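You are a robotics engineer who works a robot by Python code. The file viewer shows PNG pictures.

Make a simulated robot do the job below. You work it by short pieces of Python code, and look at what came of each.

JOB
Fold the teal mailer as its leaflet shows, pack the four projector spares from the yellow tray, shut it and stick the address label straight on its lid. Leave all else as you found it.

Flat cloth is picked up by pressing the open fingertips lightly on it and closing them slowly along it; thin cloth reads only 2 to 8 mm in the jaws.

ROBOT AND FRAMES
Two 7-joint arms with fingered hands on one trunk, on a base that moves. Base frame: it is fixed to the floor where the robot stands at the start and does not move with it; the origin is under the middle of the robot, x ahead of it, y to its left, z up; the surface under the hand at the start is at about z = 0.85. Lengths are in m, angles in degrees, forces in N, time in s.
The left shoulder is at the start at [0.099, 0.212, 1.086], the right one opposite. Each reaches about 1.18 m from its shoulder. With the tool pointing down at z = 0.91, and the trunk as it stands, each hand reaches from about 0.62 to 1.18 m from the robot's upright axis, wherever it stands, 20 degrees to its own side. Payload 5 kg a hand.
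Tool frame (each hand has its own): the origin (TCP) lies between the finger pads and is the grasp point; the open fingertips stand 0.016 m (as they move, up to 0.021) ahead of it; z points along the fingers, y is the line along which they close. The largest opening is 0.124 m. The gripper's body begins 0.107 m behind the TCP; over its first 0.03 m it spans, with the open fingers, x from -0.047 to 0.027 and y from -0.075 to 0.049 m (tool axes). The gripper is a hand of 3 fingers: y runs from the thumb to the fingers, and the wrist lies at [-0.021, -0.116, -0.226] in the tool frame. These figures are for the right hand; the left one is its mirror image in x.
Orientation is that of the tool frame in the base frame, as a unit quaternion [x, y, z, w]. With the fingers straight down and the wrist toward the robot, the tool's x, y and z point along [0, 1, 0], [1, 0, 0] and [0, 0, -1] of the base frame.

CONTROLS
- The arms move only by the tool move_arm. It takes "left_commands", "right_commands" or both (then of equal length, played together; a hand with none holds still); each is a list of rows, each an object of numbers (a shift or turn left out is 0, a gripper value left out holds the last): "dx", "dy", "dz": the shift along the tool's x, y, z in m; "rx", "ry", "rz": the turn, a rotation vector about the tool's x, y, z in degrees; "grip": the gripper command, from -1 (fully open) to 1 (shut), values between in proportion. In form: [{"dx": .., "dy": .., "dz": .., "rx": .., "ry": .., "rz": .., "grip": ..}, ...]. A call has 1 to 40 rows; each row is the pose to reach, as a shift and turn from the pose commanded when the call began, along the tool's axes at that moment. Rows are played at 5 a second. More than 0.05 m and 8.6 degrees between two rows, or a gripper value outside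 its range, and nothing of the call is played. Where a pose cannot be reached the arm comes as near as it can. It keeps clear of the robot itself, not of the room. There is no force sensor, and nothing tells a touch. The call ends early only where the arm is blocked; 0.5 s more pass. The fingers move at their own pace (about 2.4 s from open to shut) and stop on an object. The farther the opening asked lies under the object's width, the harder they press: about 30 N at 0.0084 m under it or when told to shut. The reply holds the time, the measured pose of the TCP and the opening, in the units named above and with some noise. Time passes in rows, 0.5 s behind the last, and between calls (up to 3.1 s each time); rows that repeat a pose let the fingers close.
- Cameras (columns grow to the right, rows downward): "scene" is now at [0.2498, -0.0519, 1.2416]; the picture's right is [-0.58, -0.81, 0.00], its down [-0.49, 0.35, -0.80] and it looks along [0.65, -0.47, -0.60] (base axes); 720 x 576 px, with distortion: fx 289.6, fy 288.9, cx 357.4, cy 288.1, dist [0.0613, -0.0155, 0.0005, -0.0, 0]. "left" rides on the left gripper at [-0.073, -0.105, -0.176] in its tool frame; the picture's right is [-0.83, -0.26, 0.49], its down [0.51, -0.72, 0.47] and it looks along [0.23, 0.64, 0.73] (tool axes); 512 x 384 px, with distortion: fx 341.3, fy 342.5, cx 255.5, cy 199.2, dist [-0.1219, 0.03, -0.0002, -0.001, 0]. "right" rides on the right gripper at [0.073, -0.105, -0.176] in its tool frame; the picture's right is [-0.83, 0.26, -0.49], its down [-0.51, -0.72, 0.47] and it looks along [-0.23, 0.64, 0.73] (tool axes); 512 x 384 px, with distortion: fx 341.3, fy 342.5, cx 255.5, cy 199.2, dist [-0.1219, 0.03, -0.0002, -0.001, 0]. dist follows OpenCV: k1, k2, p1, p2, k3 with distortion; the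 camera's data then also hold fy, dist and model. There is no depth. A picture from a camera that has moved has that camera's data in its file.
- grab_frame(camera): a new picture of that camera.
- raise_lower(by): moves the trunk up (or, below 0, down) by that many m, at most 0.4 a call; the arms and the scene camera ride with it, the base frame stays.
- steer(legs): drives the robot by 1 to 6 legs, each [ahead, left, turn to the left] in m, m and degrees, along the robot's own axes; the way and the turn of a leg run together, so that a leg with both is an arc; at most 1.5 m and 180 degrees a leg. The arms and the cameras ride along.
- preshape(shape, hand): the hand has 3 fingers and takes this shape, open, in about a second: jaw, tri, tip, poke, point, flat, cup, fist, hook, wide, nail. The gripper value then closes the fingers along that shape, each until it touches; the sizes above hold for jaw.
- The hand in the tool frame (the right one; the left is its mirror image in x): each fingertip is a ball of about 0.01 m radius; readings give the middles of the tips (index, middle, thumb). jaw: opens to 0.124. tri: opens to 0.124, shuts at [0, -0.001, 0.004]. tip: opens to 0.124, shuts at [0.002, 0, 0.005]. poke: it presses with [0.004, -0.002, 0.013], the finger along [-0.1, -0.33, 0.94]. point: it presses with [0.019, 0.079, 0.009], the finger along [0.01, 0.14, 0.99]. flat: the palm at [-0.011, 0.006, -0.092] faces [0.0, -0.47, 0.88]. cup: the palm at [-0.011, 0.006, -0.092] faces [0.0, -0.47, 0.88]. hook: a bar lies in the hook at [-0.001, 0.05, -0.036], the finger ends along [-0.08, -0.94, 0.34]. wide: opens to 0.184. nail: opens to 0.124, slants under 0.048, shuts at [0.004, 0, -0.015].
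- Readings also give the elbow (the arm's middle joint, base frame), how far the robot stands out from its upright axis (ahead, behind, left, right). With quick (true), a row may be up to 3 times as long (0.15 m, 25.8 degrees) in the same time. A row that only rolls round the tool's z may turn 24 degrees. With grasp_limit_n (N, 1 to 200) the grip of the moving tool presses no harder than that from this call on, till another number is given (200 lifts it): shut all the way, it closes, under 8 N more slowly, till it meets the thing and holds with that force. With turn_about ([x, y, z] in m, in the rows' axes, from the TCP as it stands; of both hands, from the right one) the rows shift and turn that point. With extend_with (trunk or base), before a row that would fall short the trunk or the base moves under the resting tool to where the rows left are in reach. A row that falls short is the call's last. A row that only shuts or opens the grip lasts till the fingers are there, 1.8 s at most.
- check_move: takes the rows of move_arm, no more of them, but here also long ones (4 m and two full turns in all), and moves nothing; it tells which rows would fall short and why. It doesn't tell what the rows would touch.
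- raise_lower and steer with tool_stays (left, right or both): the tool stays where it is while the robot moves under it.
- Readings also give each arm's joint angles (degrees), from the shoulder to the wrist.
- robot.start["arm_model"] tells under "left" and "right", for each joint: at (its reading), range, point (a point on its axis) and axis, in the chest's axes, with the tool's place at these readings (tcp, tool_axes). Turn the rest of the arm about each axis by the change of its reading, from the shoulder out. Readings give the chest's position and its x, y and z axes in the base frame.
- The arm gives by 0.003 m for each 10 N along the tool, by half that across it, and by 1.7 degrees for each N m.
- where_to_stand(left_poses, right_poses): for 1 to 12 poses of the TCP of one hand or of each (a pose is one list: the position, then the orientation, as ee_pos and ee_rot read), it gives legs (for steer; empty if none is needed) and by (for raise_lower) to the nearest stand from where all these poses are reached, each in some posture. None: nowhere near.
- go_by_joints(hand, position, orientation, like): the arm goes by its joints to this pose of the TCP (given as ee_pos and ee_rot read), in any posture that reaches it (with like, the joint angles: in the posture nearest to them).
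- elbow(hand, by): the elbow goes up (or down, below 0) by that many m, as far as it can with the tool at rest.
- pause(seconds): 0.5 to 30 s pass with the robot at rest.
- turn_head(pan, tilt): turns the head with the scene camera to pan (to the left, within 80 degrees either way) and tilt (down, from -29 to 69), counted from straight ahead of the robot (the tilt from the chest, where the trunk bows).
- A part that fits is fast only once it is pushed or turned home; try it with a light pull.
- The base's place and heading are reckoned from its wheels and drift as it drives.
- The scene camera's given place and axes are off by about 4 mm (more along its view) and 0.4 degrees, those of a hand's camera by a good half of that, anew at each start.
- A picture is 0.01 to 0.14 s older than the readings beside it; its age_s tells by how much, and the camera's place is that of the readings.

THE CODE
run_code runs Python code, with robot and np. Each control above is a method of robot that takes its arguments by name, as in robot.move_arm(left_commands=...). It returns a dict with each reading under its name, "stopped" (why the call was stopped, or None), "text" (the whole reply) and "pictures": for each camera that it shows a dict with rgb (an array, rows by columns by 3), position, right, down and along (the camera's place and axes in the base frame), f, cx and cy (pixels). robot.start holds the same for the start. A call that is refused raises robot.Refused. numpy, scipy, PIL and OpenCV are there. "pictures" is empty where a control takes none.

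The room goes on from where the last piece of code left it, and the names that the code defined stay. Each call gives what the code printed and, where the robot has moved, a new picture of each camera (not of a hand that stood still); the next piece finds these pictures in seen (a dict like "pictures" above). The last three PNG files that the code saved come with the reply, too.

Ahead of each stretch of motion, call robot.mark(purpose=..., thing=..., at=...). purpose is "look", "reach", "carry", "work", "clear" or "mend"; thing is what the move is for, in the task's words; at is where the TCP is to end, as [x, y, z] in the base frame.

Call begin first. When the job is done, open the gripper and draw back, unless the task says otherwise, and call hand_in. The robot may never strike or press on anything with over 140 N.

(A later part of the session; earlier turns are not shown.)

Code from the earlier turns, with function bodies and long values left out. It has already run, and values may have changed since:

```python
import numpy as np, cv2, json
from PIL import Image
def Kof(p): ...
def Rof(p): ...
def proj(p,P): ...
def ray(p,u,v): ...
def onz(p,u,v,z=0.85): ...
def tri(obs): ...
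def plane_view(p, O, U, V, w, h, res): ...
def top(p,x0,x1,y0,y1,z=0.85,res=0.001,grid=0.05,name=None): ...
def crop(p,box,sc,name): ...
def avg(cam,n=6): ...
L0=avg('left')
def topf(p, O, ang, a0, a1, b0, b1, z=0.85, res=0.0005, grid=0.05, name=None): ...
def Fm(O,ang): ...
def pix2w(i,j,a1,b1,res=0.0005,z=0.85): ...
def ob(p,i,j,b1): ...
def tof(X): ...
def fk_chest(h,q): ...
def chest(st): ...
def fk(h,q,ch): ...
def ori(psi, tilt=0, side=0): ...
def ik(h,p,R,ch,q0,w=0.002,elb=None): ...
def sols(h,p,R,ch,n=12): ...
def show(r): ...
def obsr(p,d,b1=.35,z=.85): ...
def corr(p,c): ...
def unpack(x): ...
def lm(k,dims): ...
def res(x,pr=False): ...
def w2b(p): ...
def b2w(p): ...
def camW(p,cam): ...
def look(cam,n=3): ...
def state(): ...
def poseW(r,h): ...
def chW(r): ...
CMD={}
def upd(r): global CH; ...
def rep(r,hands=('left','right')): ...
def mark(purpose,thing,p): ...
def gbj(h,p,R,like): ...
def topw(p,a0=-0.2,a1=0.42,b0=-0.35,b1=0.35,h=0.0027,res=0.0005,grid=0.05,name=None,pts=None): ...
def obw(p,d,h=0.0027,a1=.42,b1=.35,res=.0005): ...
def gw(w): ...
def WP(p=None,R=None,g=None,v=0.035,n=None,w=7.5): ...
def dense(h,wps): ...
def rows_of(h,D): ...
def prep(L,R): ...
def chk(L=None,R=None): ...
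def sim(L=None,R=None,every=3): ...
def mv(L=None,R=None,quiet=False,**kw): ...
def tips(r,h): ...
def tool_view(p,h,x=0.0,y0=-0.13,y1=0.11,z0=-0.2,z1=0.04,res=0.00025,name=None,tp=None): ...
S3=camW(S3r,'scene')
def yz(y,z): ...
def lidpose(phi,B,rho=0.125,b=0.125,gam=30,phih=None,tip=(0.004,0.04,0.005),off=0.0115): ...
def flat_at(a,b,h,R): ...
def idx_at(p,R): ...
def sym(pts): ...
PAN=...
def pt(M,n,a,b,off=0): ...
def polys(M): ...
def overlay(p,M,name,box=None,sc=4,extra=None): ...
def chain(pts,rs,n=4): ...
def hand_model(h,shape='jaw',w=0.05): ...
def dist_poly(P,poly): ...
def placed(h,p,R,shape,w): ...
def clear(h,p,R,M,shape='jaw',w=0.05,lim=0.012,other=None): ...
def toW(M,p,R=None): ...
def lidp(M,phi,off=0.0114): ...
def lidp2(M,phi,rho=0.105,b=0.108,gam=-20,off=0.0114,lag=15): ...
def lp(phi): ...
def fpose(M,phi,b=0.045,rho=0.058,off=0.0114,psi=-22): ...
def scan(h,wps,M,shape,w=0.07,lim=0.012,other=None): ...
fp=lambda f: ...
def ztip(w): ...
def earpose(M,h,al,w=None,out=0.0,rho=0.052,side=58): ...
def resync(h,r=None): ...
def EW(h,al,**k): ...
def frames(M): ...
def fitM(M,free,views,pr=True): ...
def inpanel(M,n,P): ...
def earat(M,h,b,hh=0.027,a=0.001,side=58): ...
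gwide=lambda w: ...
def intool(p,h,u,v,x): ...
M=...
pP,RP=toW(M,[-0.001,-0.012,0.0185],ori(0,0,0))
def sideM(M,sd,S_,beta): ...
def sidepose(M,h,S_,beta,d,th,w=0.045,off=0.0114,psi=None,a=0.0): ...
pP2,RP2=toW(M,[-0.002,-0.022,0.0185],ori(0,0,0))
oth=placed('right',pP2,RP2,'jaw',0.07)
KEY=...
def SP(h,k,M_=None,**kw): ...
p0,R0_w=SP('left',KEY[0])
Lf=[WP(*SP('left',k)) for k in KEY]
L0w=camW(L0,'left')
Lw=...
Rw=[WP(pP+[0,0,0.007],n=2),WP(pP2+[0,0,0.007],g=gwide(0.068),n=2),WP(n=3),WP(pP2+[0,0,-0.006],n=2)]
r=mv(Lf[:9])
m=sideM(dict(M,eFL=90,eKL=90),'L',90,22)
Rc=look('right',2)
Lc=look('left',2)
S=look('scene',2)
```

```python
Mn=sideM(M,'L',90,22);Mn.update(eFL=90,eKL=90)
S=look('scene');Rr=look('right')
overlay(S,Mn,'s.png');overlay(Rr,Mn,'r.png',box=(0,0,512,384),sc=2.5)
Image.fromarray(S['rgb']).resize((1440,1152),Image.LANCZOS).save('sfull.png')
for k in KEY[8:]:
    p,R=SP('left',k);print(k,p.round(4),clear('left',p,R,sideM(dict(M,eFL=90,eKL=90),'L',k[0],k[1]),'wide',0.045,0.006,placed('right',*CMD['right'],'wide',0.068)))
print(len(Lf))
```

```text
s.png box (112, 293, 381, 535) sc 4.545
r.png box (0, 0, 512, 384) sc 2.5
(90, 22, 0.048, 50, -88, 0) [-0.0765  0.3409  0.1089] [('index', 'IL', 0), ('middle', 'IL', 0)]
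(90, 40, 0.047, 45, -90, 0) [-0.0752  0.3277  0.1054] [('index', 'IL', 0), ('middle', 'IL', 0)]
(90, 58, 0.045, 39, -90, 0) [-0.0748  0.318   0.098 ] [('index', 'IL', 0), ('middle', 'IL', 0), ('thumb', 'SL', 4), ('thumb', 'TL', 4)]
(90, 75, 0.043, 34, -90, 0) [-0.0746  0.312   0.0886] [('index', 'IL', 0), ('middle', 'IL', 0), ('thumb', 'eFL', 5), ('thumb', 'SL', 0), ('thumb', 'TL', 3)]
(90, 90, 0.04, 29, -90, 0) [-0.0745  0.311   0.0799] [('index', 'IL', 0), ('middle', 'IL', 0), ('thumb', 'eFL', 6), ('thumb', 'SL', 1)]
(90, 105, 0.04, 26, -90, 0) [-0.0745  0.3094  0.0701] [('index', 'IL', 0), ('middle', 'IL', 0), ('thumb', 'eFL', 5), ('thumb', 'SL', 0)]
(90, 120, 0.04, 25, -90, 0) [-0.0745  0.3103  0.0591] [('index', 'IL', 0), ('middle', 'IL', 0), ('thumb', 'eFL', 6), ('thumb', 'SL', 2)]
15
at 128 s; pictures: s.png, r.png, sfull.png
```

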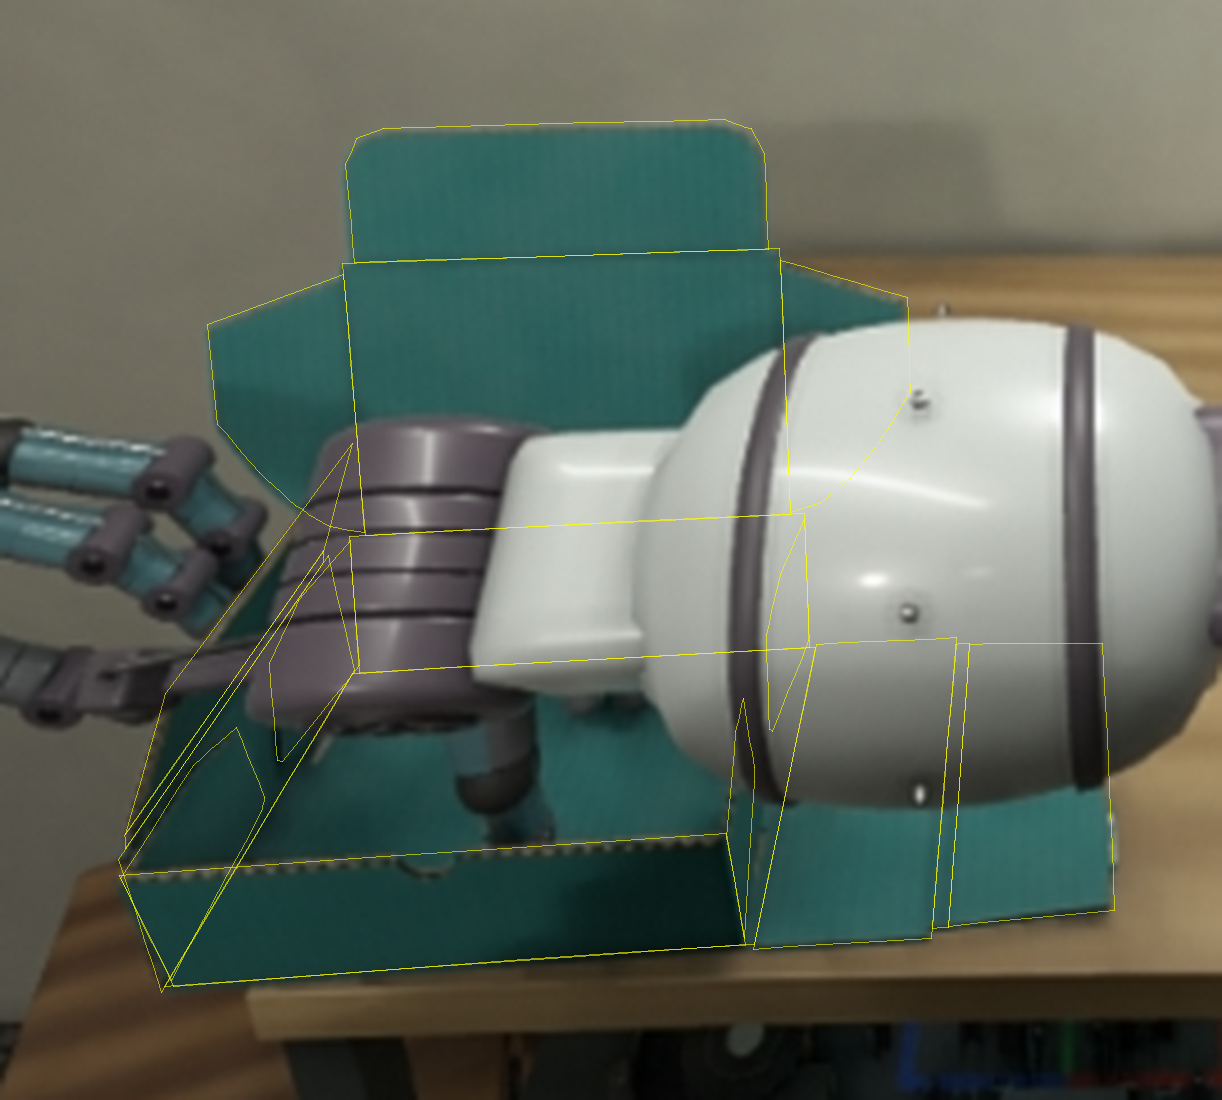

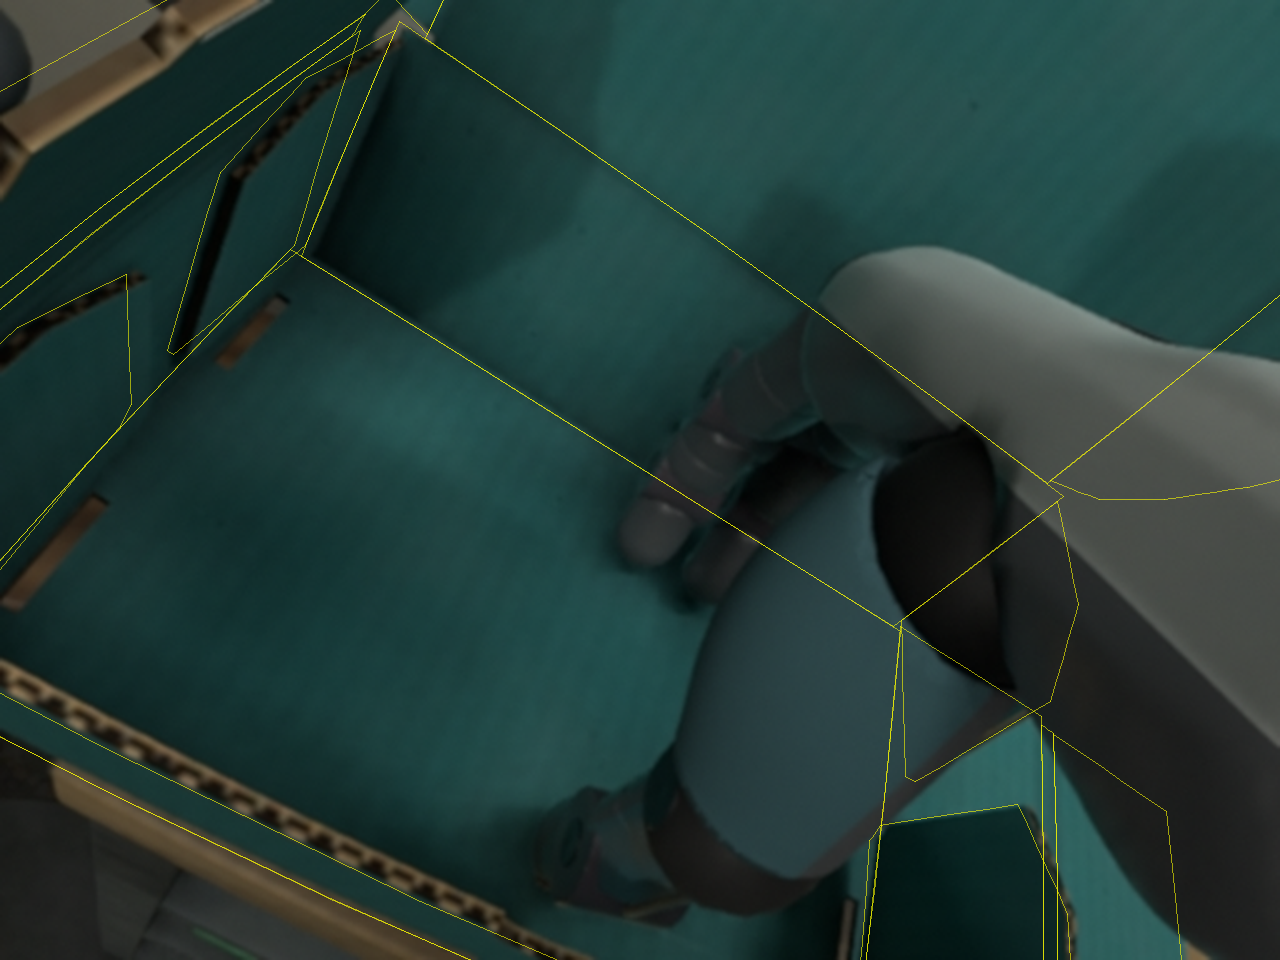

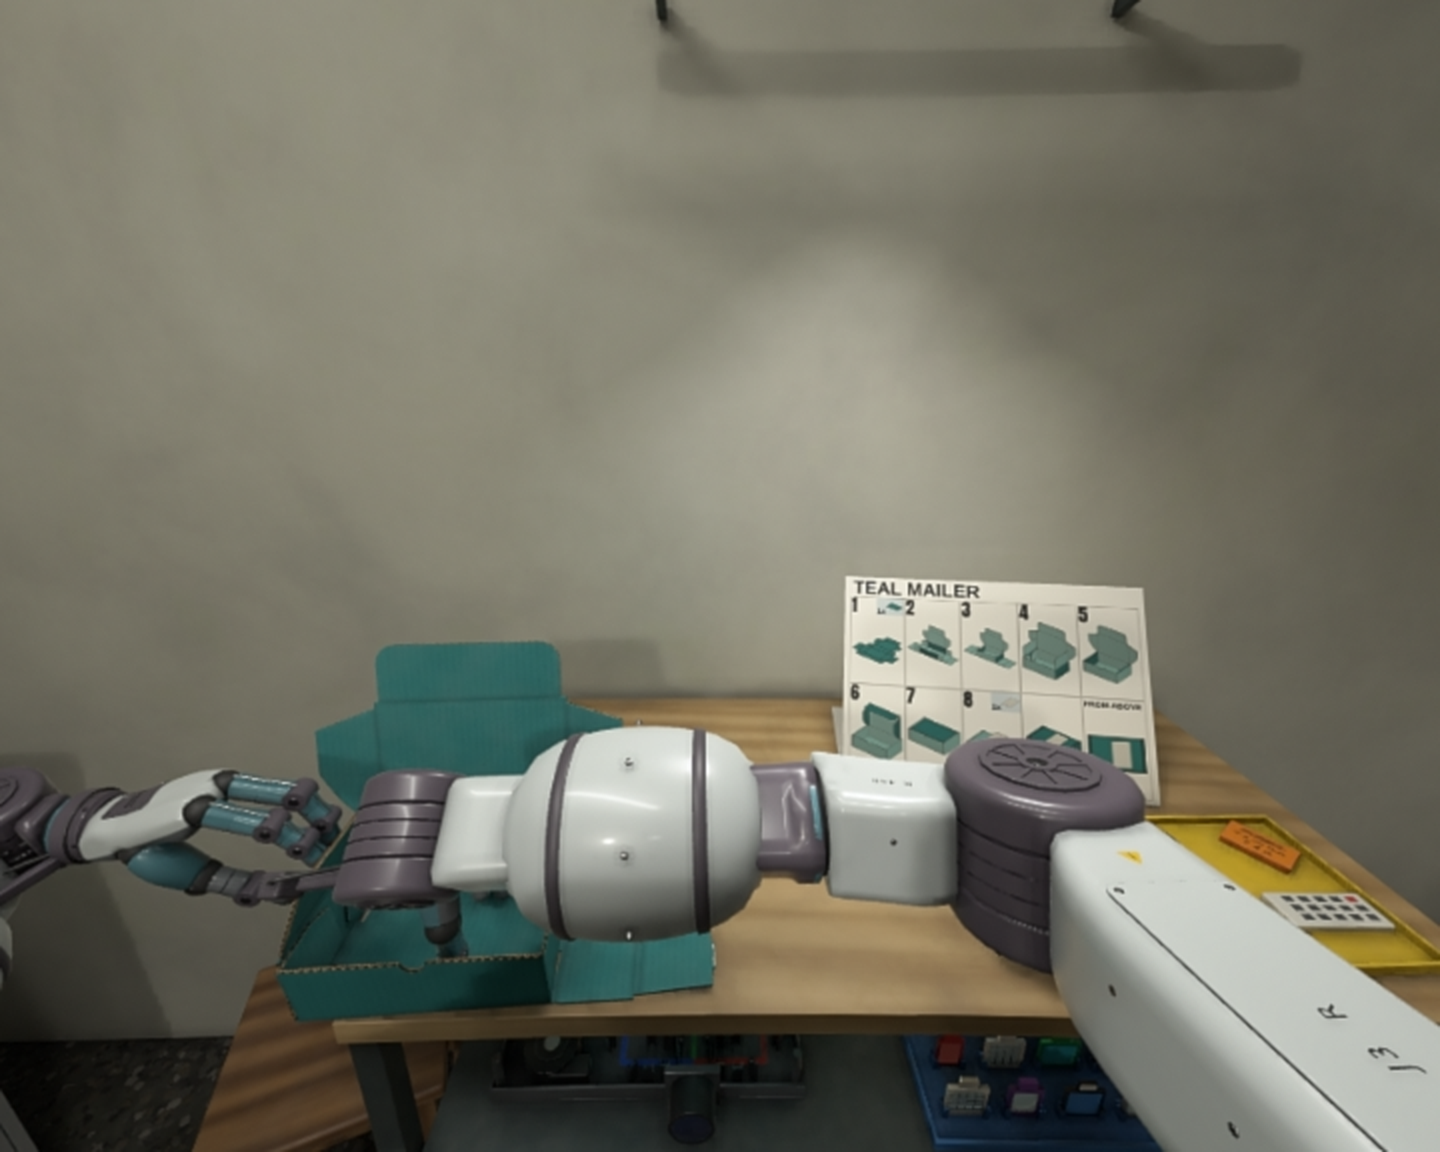

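```python
M.update(eFL=90,eKL=90)
mark('work','left inner side wall',SP('left',KEY[-1])[0])
r=mv(Lf[9:])
print(tips(r,'left'))
Mn=sideM(M,'L',90,120)
S=look('scene');Rr=look('right');Ll=look('left')
overlay(S,Mn,'s.png');overlay(Rr,Mn,'r.png',box=(0,0,512,384),sc=2.5);overlay(Ll,Mn,'l.png',box=(0,0,512,384),sc=2.5)
```

```text
t 129.6 stopped None
  left [-0.0752  0.3113  0.0592] err mm [-0.7  1.   0.1] deg [-0.1 -0.2 -0.2] w 0.0446 q [56, 48, -10, 84, 111, -94, -74] elb [-0.49  0.5   0.11]
  right [-0.0683  0.1899  0.0189] err mm [-0.   3.2  6.4] deg [-0.  -0.3  0.3] w 0.0675 q [104, 4, -92, 95, 39, -87, 90] elb [-0.21 -0.28  0.27]
[[-0.0819  0.2803  0.0681]
 [-0.059   0.2806  0.0679]
 [-0.0764  0.34    0.0423]]
s.png box (112, 293, 381, 535) sc 4.545
r.png box (0, 0, 512, 384) sc 2.5
l.png box (0, 0, 512, 384) sc 2.5
at 130 s; pictures: scene, left, s.png, r.png, l.png
```

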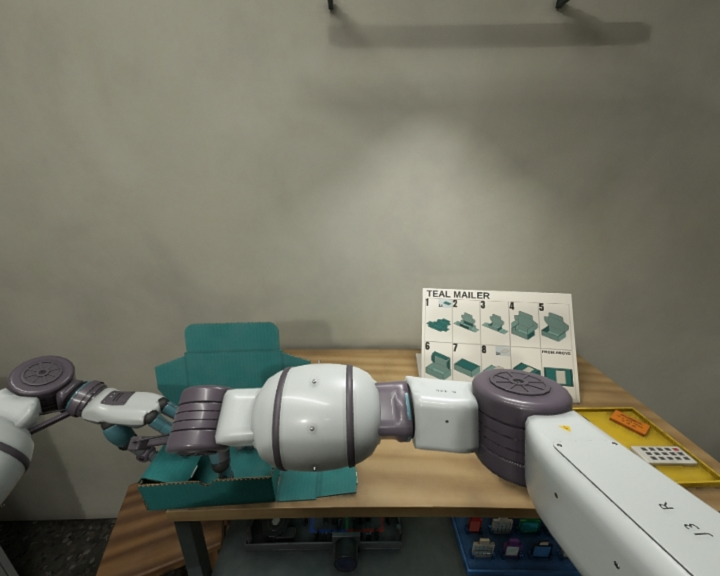

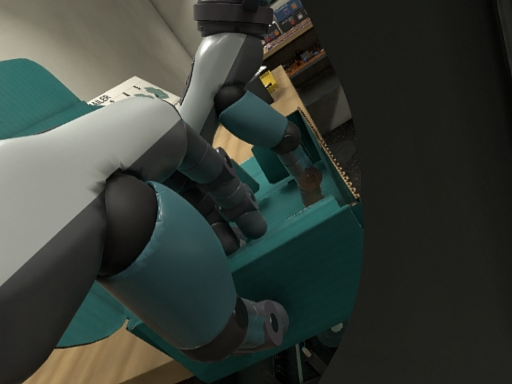

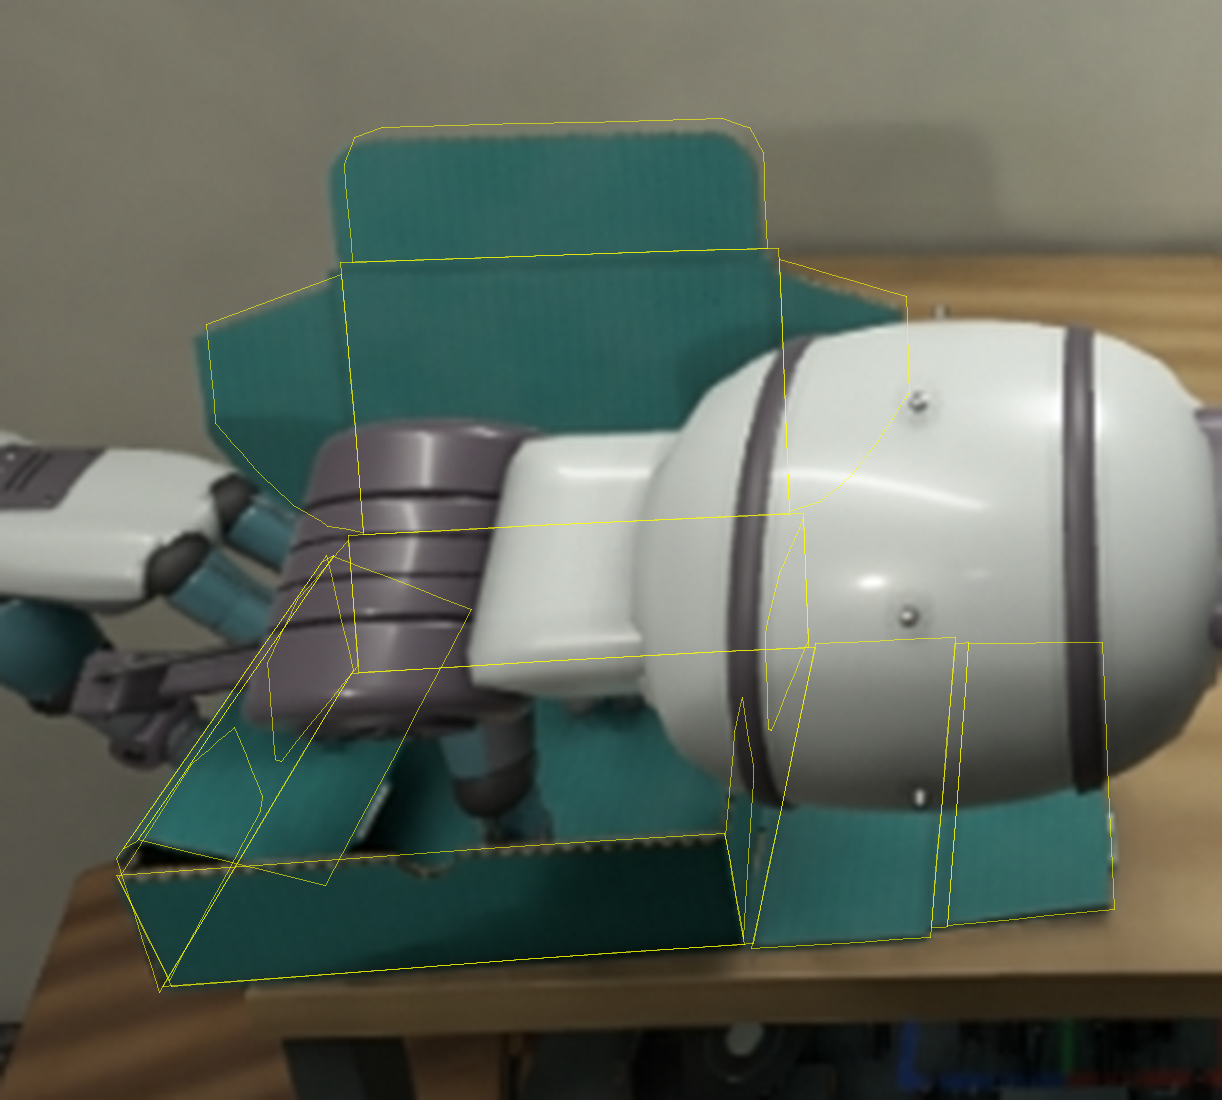

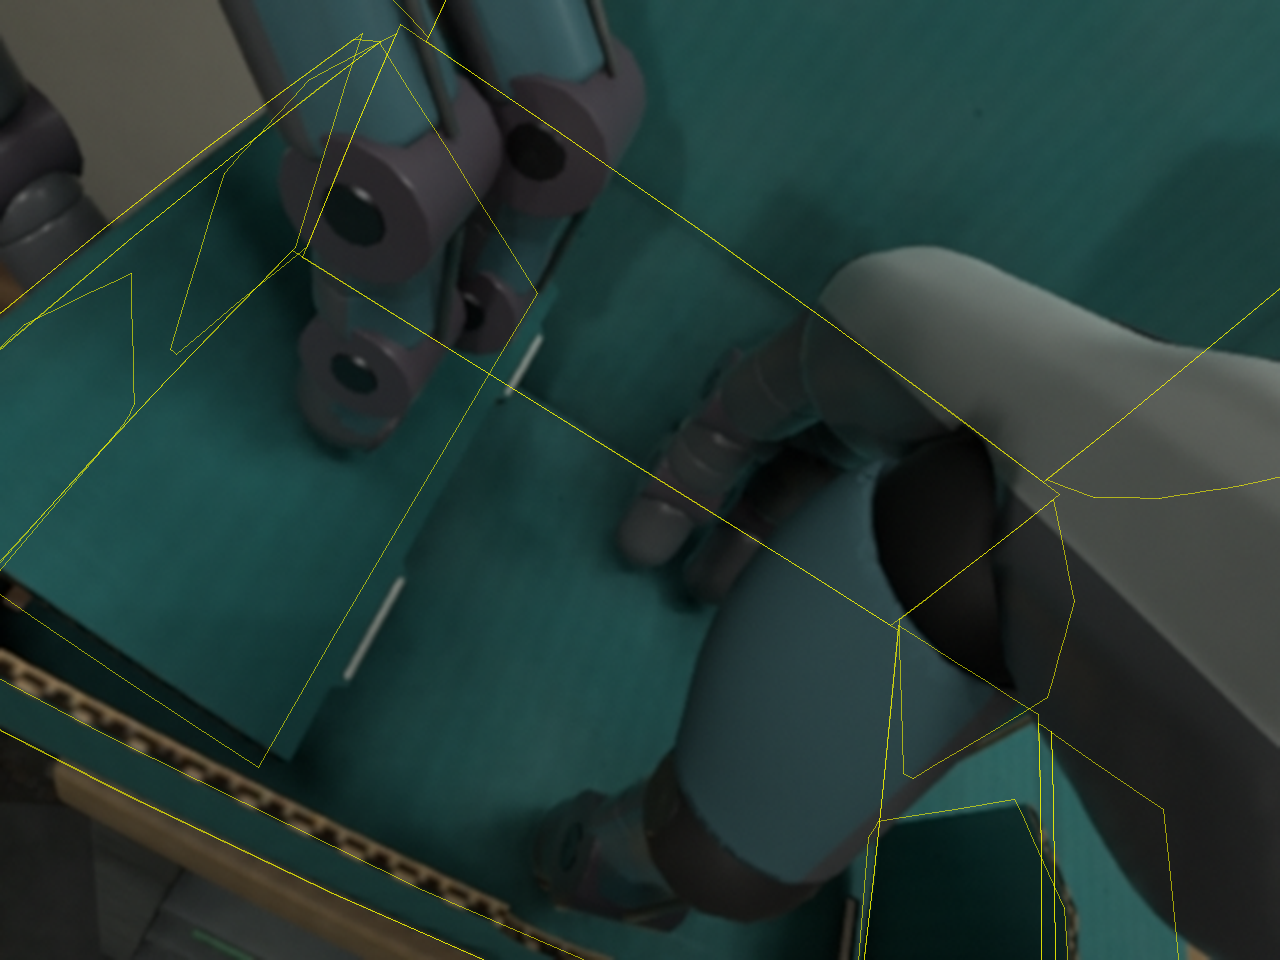

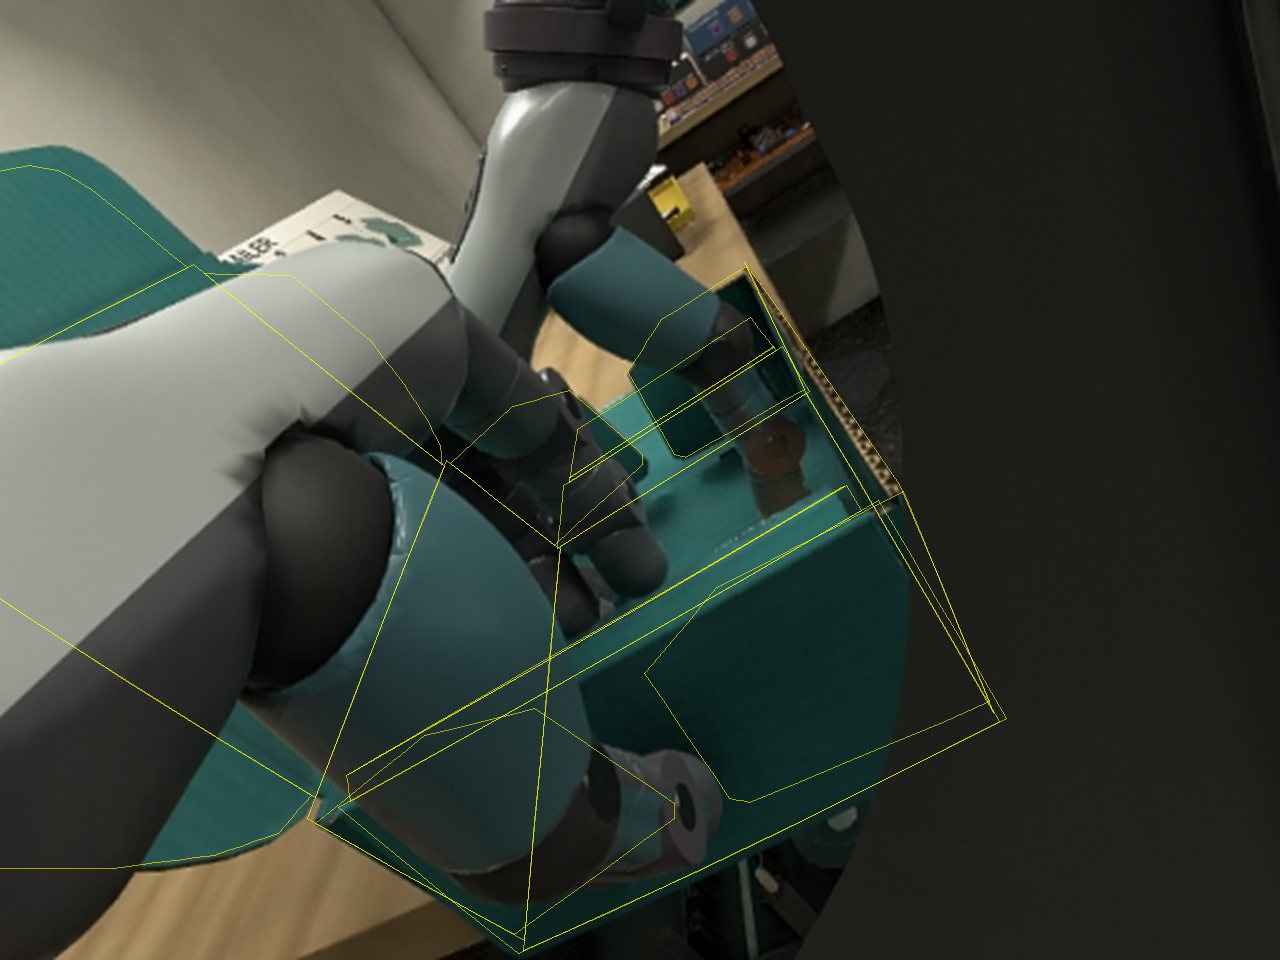

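```python
for k in ['IL','SL','TL','wL','tuck','lid','F','K','eFL']: print(k,PAN[k])
crop(Rr,(80,90,260,330),5,'c.png')
```

```text
IL ('TL', (0, 0.197), (0, 1), [(-0.0715, 0.197), (-0.0686, 0.2675), (0.0686, 0.2675), (0.0715, 0.197)])
SL ('base', (0, 0.1165), (0, 1), [(-0.076, 0.1165), (-0.076, 0.19), (0.076, 0.19), (0.076, 0.1165)])
TL ('SL', (0, 0.19), (0, 1), [(-0.072, 0.19), (-0.072, 0.197), (0.072, 0.197), (0.072, 0.19)])
wL ('lid', (0, 0.1056), (0, 1), [(0.1498, 0.1056), (0.1545, 0.122), (0.167, 0.137), (0.1855, 0.152), (0.2125, 0.169), (0.2639, 0.169), (0.286, 0.1056)])
tuck ('lid', (0.292, 0), (1, 0), [(0.292, 0.1), (0.342, 0.1), (0.355, 0.094), (0.36, 0.081), (0.36, -0.081), (0.355, -0.094), (0.342, -0.1), (0.292, -0.1)])
lid ('K', (0.1485, 0), (1, 0), [(0.1485, 0.1056), (0.292, 0.1056), (0.292, -0.1056), (0.1485, -0.1056)])
F ('base', (-0.074, 0), (-1, 0), [(-0.074, 0.113), (-0.1465, 0.113), (-0.1465, -0.113), (-0.074, -0.113)])
K ('base', (0.074, 0), (1, 0), [(0.074, 0.113), (0.1485, 0.113), (0.1485, -0.113), (0.074, -0.113)])
eFL ('F', (0, 0.113), (0, 1), [(-0.078, 0.113), (-0.078, 0.179), (-0.082, 0.183), (-0.1294, 0.183), (-0.1425, 0.158), (-0.1445, 0.113)])
at 130 s; pictures: c.png
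```

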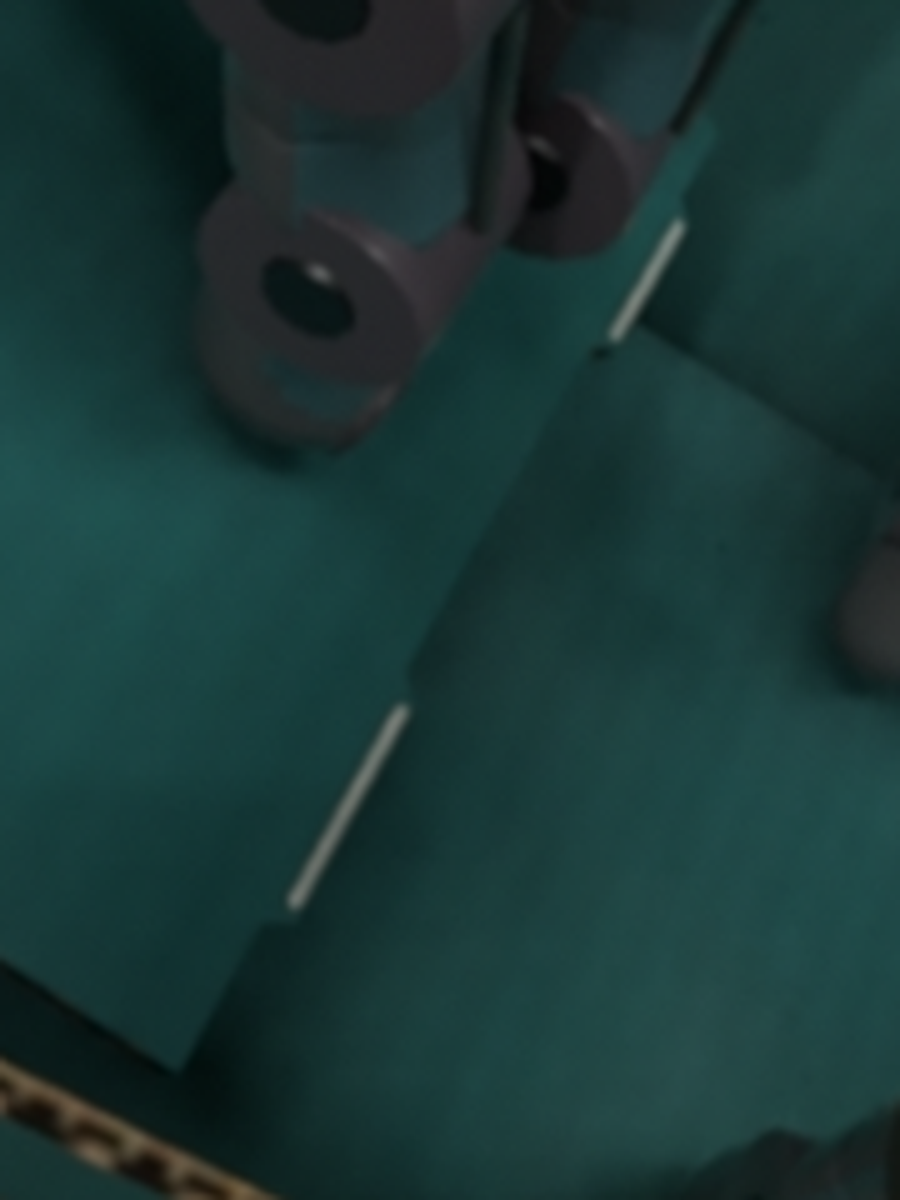

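```python
Mf=fitM(Mn,['SL','TL','IL'],[(Rr,(80,90,260,330),5,[('IL',-0.0686,0.2675,180,1072),('IL',0.0686,0.2675,715,125)]),(Ll,(0,0,512,384),2.5,[('SL',-0.076,0.19,878,513)])])
def pinchpose(M,h,bf,hf,bt,th,a=0.0):
    # finger tip centre at (bf,hf), thumb tip centre at b=bt, hand pitch th
    sg=1 if h=='left' else -1
    D=(bt-bf)/np.cos(np.radians(th));w=D-0.02
    c,R=toW(M,[a,sg*bf,hf],ori(-sg*90,th))
    return c-R@[sg*0.0035,w/2+0.01,0.005],R,w
PIN=[(0.0735,0.062,0.1295,20),(0.076,0.056,0.129,16),(0.0795,0.051,0.129,13),(0.083,0.047,0.1285,10),(0.087,0.044,0.1285,8),(0.091,0.041,0.1285,6),(0.095,0.039,0.128,5),(0.099,0.038,0.128,4)]
for k in PIN:
    p,R,w=pinchpose(M,'left',*k);print(k,p.round(4),round(w,4),clear('left',p,R,sideM(M,'L',90,170),'wide',w,0.003,placed('right',*CMD['right'],'wide',0.068)))
chk([WP(*pinchpose(M,'left',*k)[:2]) for k in PIN])
```

```text
{'a': -0.0671, 'b': 0.2088, 'yaw': 2.2, 'K': 78, 'lid': 0.3, 'wL': 2.0, 'SL': 88.2, 'F': 84, 'eFL': 90, 'eKL': 90, 'eFR': 98.2, 'eKR': 94.3, 'TL': 102.1, 'IL': 9.6} res [-1.8  3.2  1.1 -0.7  1.5 -2.7]
(0.0735, 0.062, 0.1295, 20) [-0.0746  0.3118  0.0565] 0.0396 [('thumb', 'SL', 2)]
(0.076, 0.056, 0.129, 16) [-0.0746  0.3125  0.0532] 0.0351 [('thumb', 'SL', 1)]
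(0.0795, 0.051, 0.129, 13) [-0.0746  0.314   0.0502] 0.0308 [('thumb', 'SL', 1)]
(0.083, 0.047, 0.1285, 10) [-0.0747  0.3152  0.0479] 0.0262 [('thumb', 'SL', 1)]
(0.087, 0.044, 0.1285, 8) [-0.0748  0.317   0.046 ] 0.0219 [('thumb', 'SL', 1)]
(0.091, 0.041, 0.1285, 6) [-0.0748  0.3189  0.044 ] 0.0177 [('index', 'IL', 1), ('middle', 'IL', 1), ('thumb', 'SL', 1)]
(0.095, 0.039, 0.128, 5) [-0.0749  0.3205  0.0425] 0.0131 [('index', 'IL', -3), ('middle', 'IL', -3), ('thumb', 'SL', 0)]
(0.099, 0.038, 0.128, 4) [-0.075   0.3224  0.042 ] 0.0091 [('index', 'eFL', 3), ('index', 'IL', -8), ('middle', 'eKL', 3), ('middle', 'IL', -8), ('thumb', 'SL', 0)]
8 rows: every row is in reach
left fingertips at the last pose, as now bent (base frame): [[0.748, 0.115, 0.889], [0.77, 0.109, 0.889], [0.774, 0.175, 0.887]]
at 130 s; pictures: scene
```

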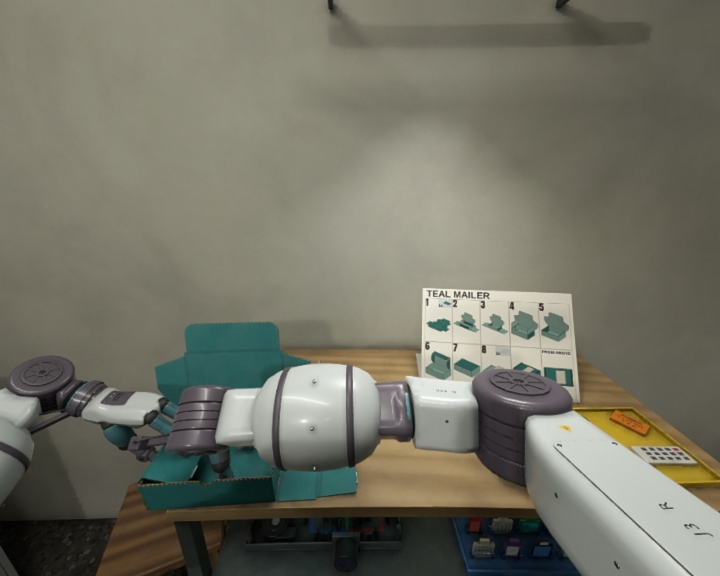

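```python
PP=[pinchpose(M,'left',*k) for k in PIN]
mark('work','left inner side wall',PP[-1][0])
r=mv([WP(p,R,gwide(w)) for p,R,w in PP[:6]]+[WP(n=1)])
print(tips(r,'left'))
Mn=sideM(M,'L',90,165)
Rr=look('right');Ll=look('left')
overlay(Rr,Mn,'r.png',box=(0,0,300,300),sc=4);overlay(Ll,None,'l.png',box=(0,0,512,384),sc=2.5)
```

```text
t 131.4 stopped None
  left [-0.0753  0.3142  0.0507] err mm [-0.5 -4.7  6.7] deg [-0.7 -0.2 -0.3] w 0.0427 q [60, 51, -18, 90, 98, -94, -68] elb [-0.48  0.52  0.14]
  right [-0.0681  0.1873  0.02  ] err mm [0.1 0.6 7.5] deg [ 0.2 -0.4  0.3] w 0.0682 q [104, 4, -92, 95, 39, -87, 90] elb [-0.21 -0.28  0.27]
[[-0.0821  0.2841  0.0491]
 [-0.0579  0.2821  0.0504]
 [-0.0769  0.342   0.045 ]]
r.png box (0, 0, 300, 300) sc 4
l.png box (0, 0, 512, 384) sc 2.5
at 137 s; pictures: scene, right, left, r.png, l.png
```

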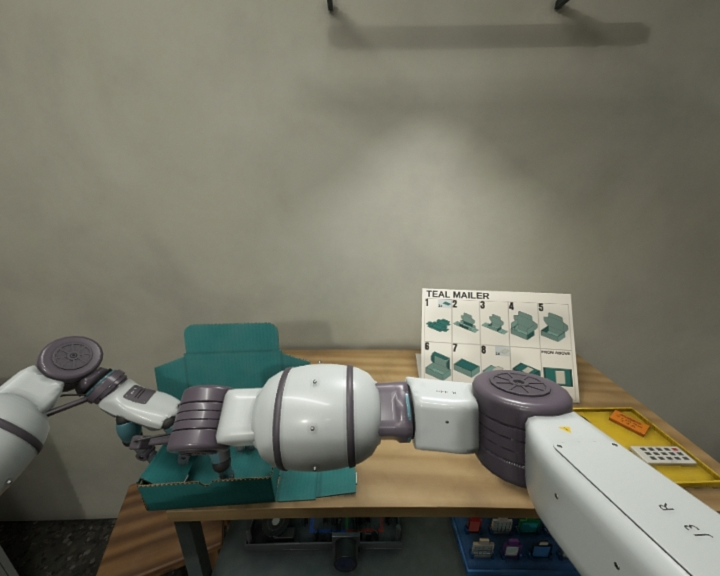

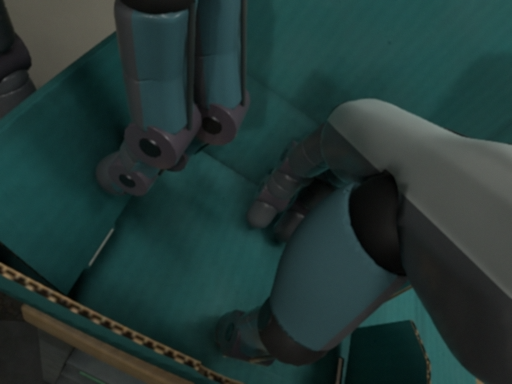

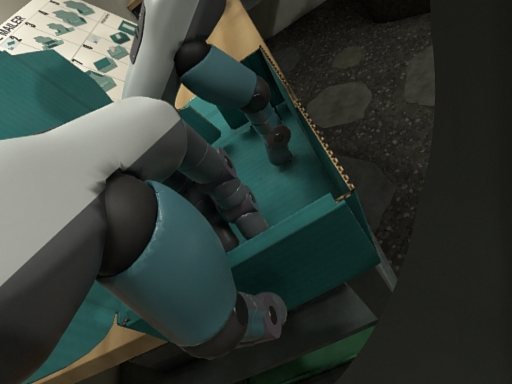

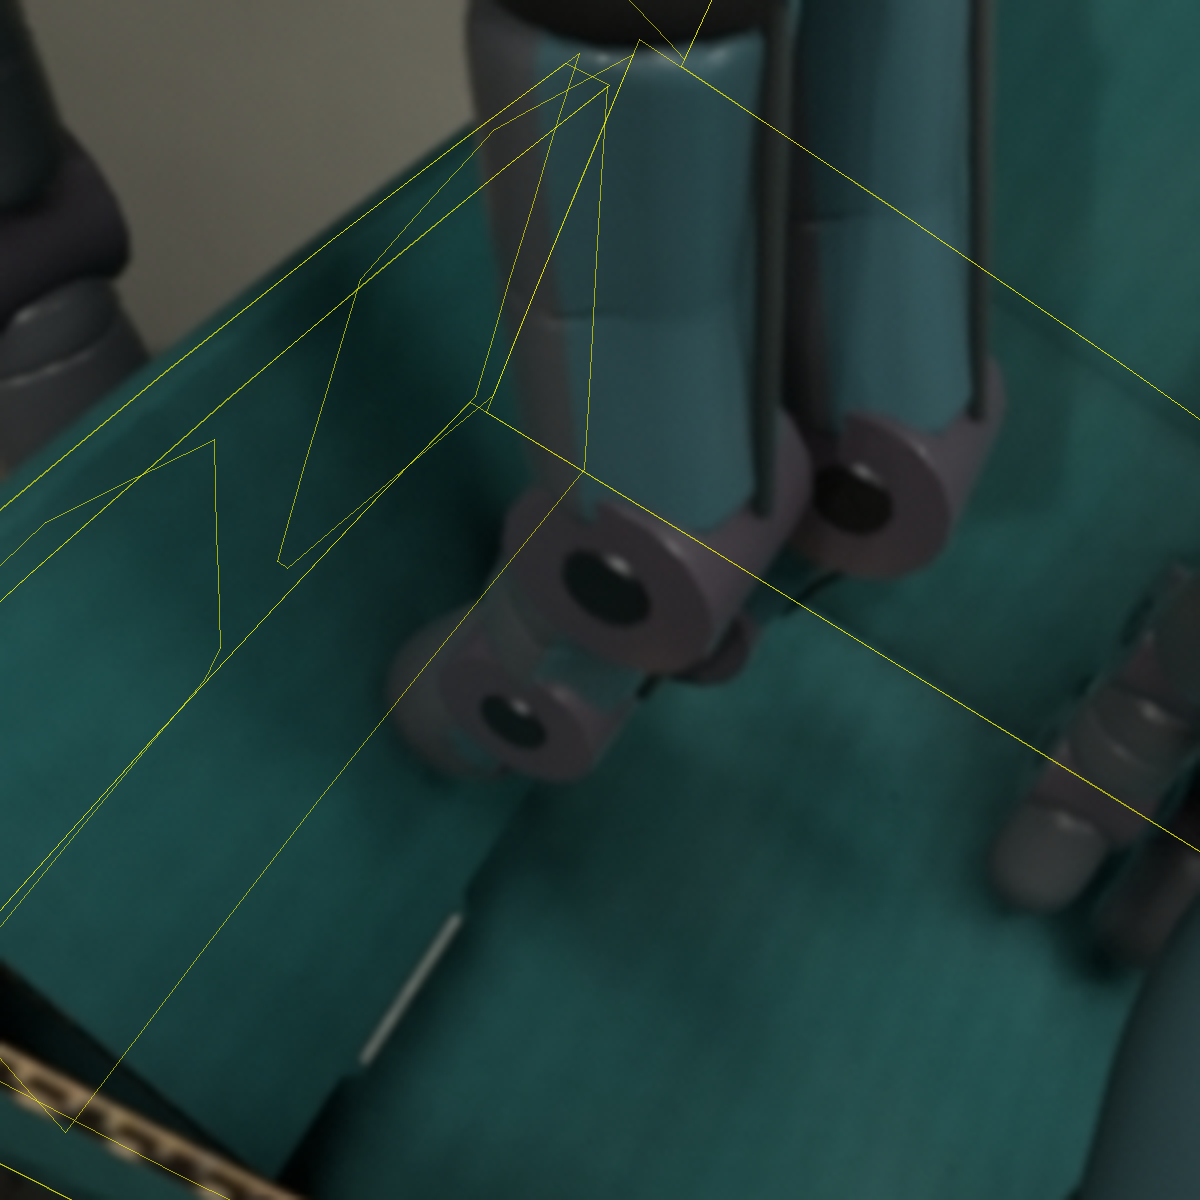

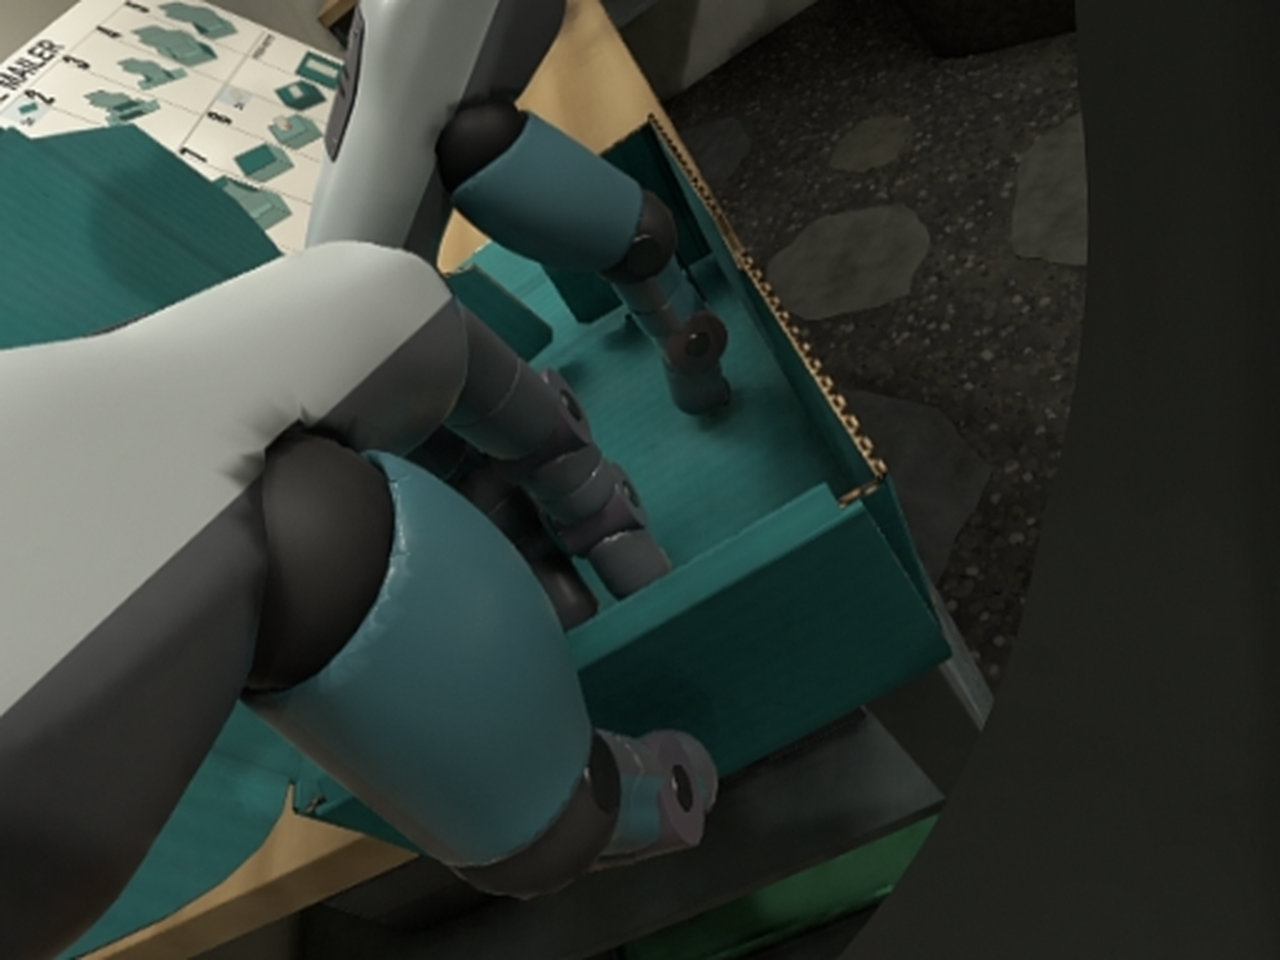

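```python
g=robot.grab_frame(camera='right');print(g['text'][:1500]);print(g.keys())
print(r['text'])
Mf=fitM(dict(Mn,TL=90,IL=50),['SL','TL','IL'],[(Rr,(0,0,300,300),4,[('IL',-0.051,0.2715,365,1060),('IL',-0.028,0.2715,457,917)]),(Ll,(0,0,512,384),2.5,[('SL',-0.076,0.19,860,503),('IL',-0.0715,0.197,828,484)])])
overlay(Ll,Mf,'l.png',box=(0,0,512,384),sc=2.5);overlay(Rr,Mf,'r.png',box=(0,0,512,384),sc=2.5)
```

```text
taken
dict_keys(['stopped', 'text', 'taken', 'pictures'])
t: 131.4
left_ee_pos: [0.7618, 0.1359, 0.9007]
left_ee_rot: [0.987, -0.148, -0.007, 0.058]
left_width: 0.0427
left_shape: wide
left_fingertips: [[-0.0078, 0.0294, 0.005], [0.0163, 0.0324, 0.0042], [-0.0007, -0.0283, 0.0024]]
left_joint angles: [60.4, 51.3, -17.5, 89.8, 98.5, -94.0, -67.8]
left_elbow: [0.4432, 0.4577, 0.9893]
right_ee_pos: [0.7274, 0.0136, 0.87]
right_ee_rot: [0.801, 0.599, 0.004, 0.002]
right_width: 0.0682
right_shape: wide
right_fingertips: [[0.0078, 0.0438, 0.0059], [-0.0163, 0.0433, 0.0051], [0.0012, -0.0453, 0.0032]]
right_joint angles: [104.3, 4.5, -92.2, 95.0, 38.8, -87.1, 89.9]
right_elbow: [0.44, -0.379, 1.1186]
left joints allow a turn about the tool's z of: [120.0, -140.0]
trunk travel left (down, up): [-0.425, 0.139]
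robot x, y, heading: [0.0012, -0.0025, -19.1]
stands out: [0.768, 0.263, 0.672, 0.294]
chest position: [0.0501, -0.0187, 1.2398]
chest axes: [[0.8355, -0.2915, -0.4657], [0.33, 0.944, 0.0012], [0.4393, -0.1547, 0.8849]]
head pan, tilt: [0.0, 20.0]
{'a': -0.0671, 'b': 0.2088, 'yaw': 2.2, 'K': 78, 'lid': 0.3, 'wL': 2.0, 'SL': 87.4, 'F': 84, 'eFL': 90, 'eKL': 90, 'eFR': 98.2, 'eKR': 94.3, 'TL': 32.7, 'IL': 105.9} res [-0.7  1.3  0.6 -0.5  7.3 -1.1  5.3 -0.3]
l.png box (0, 0, 512, 384) sc 2.5
r.png box (0, 0, 512, 384) sc 2.5
at 139 s; pictures: l.png, r.png
```

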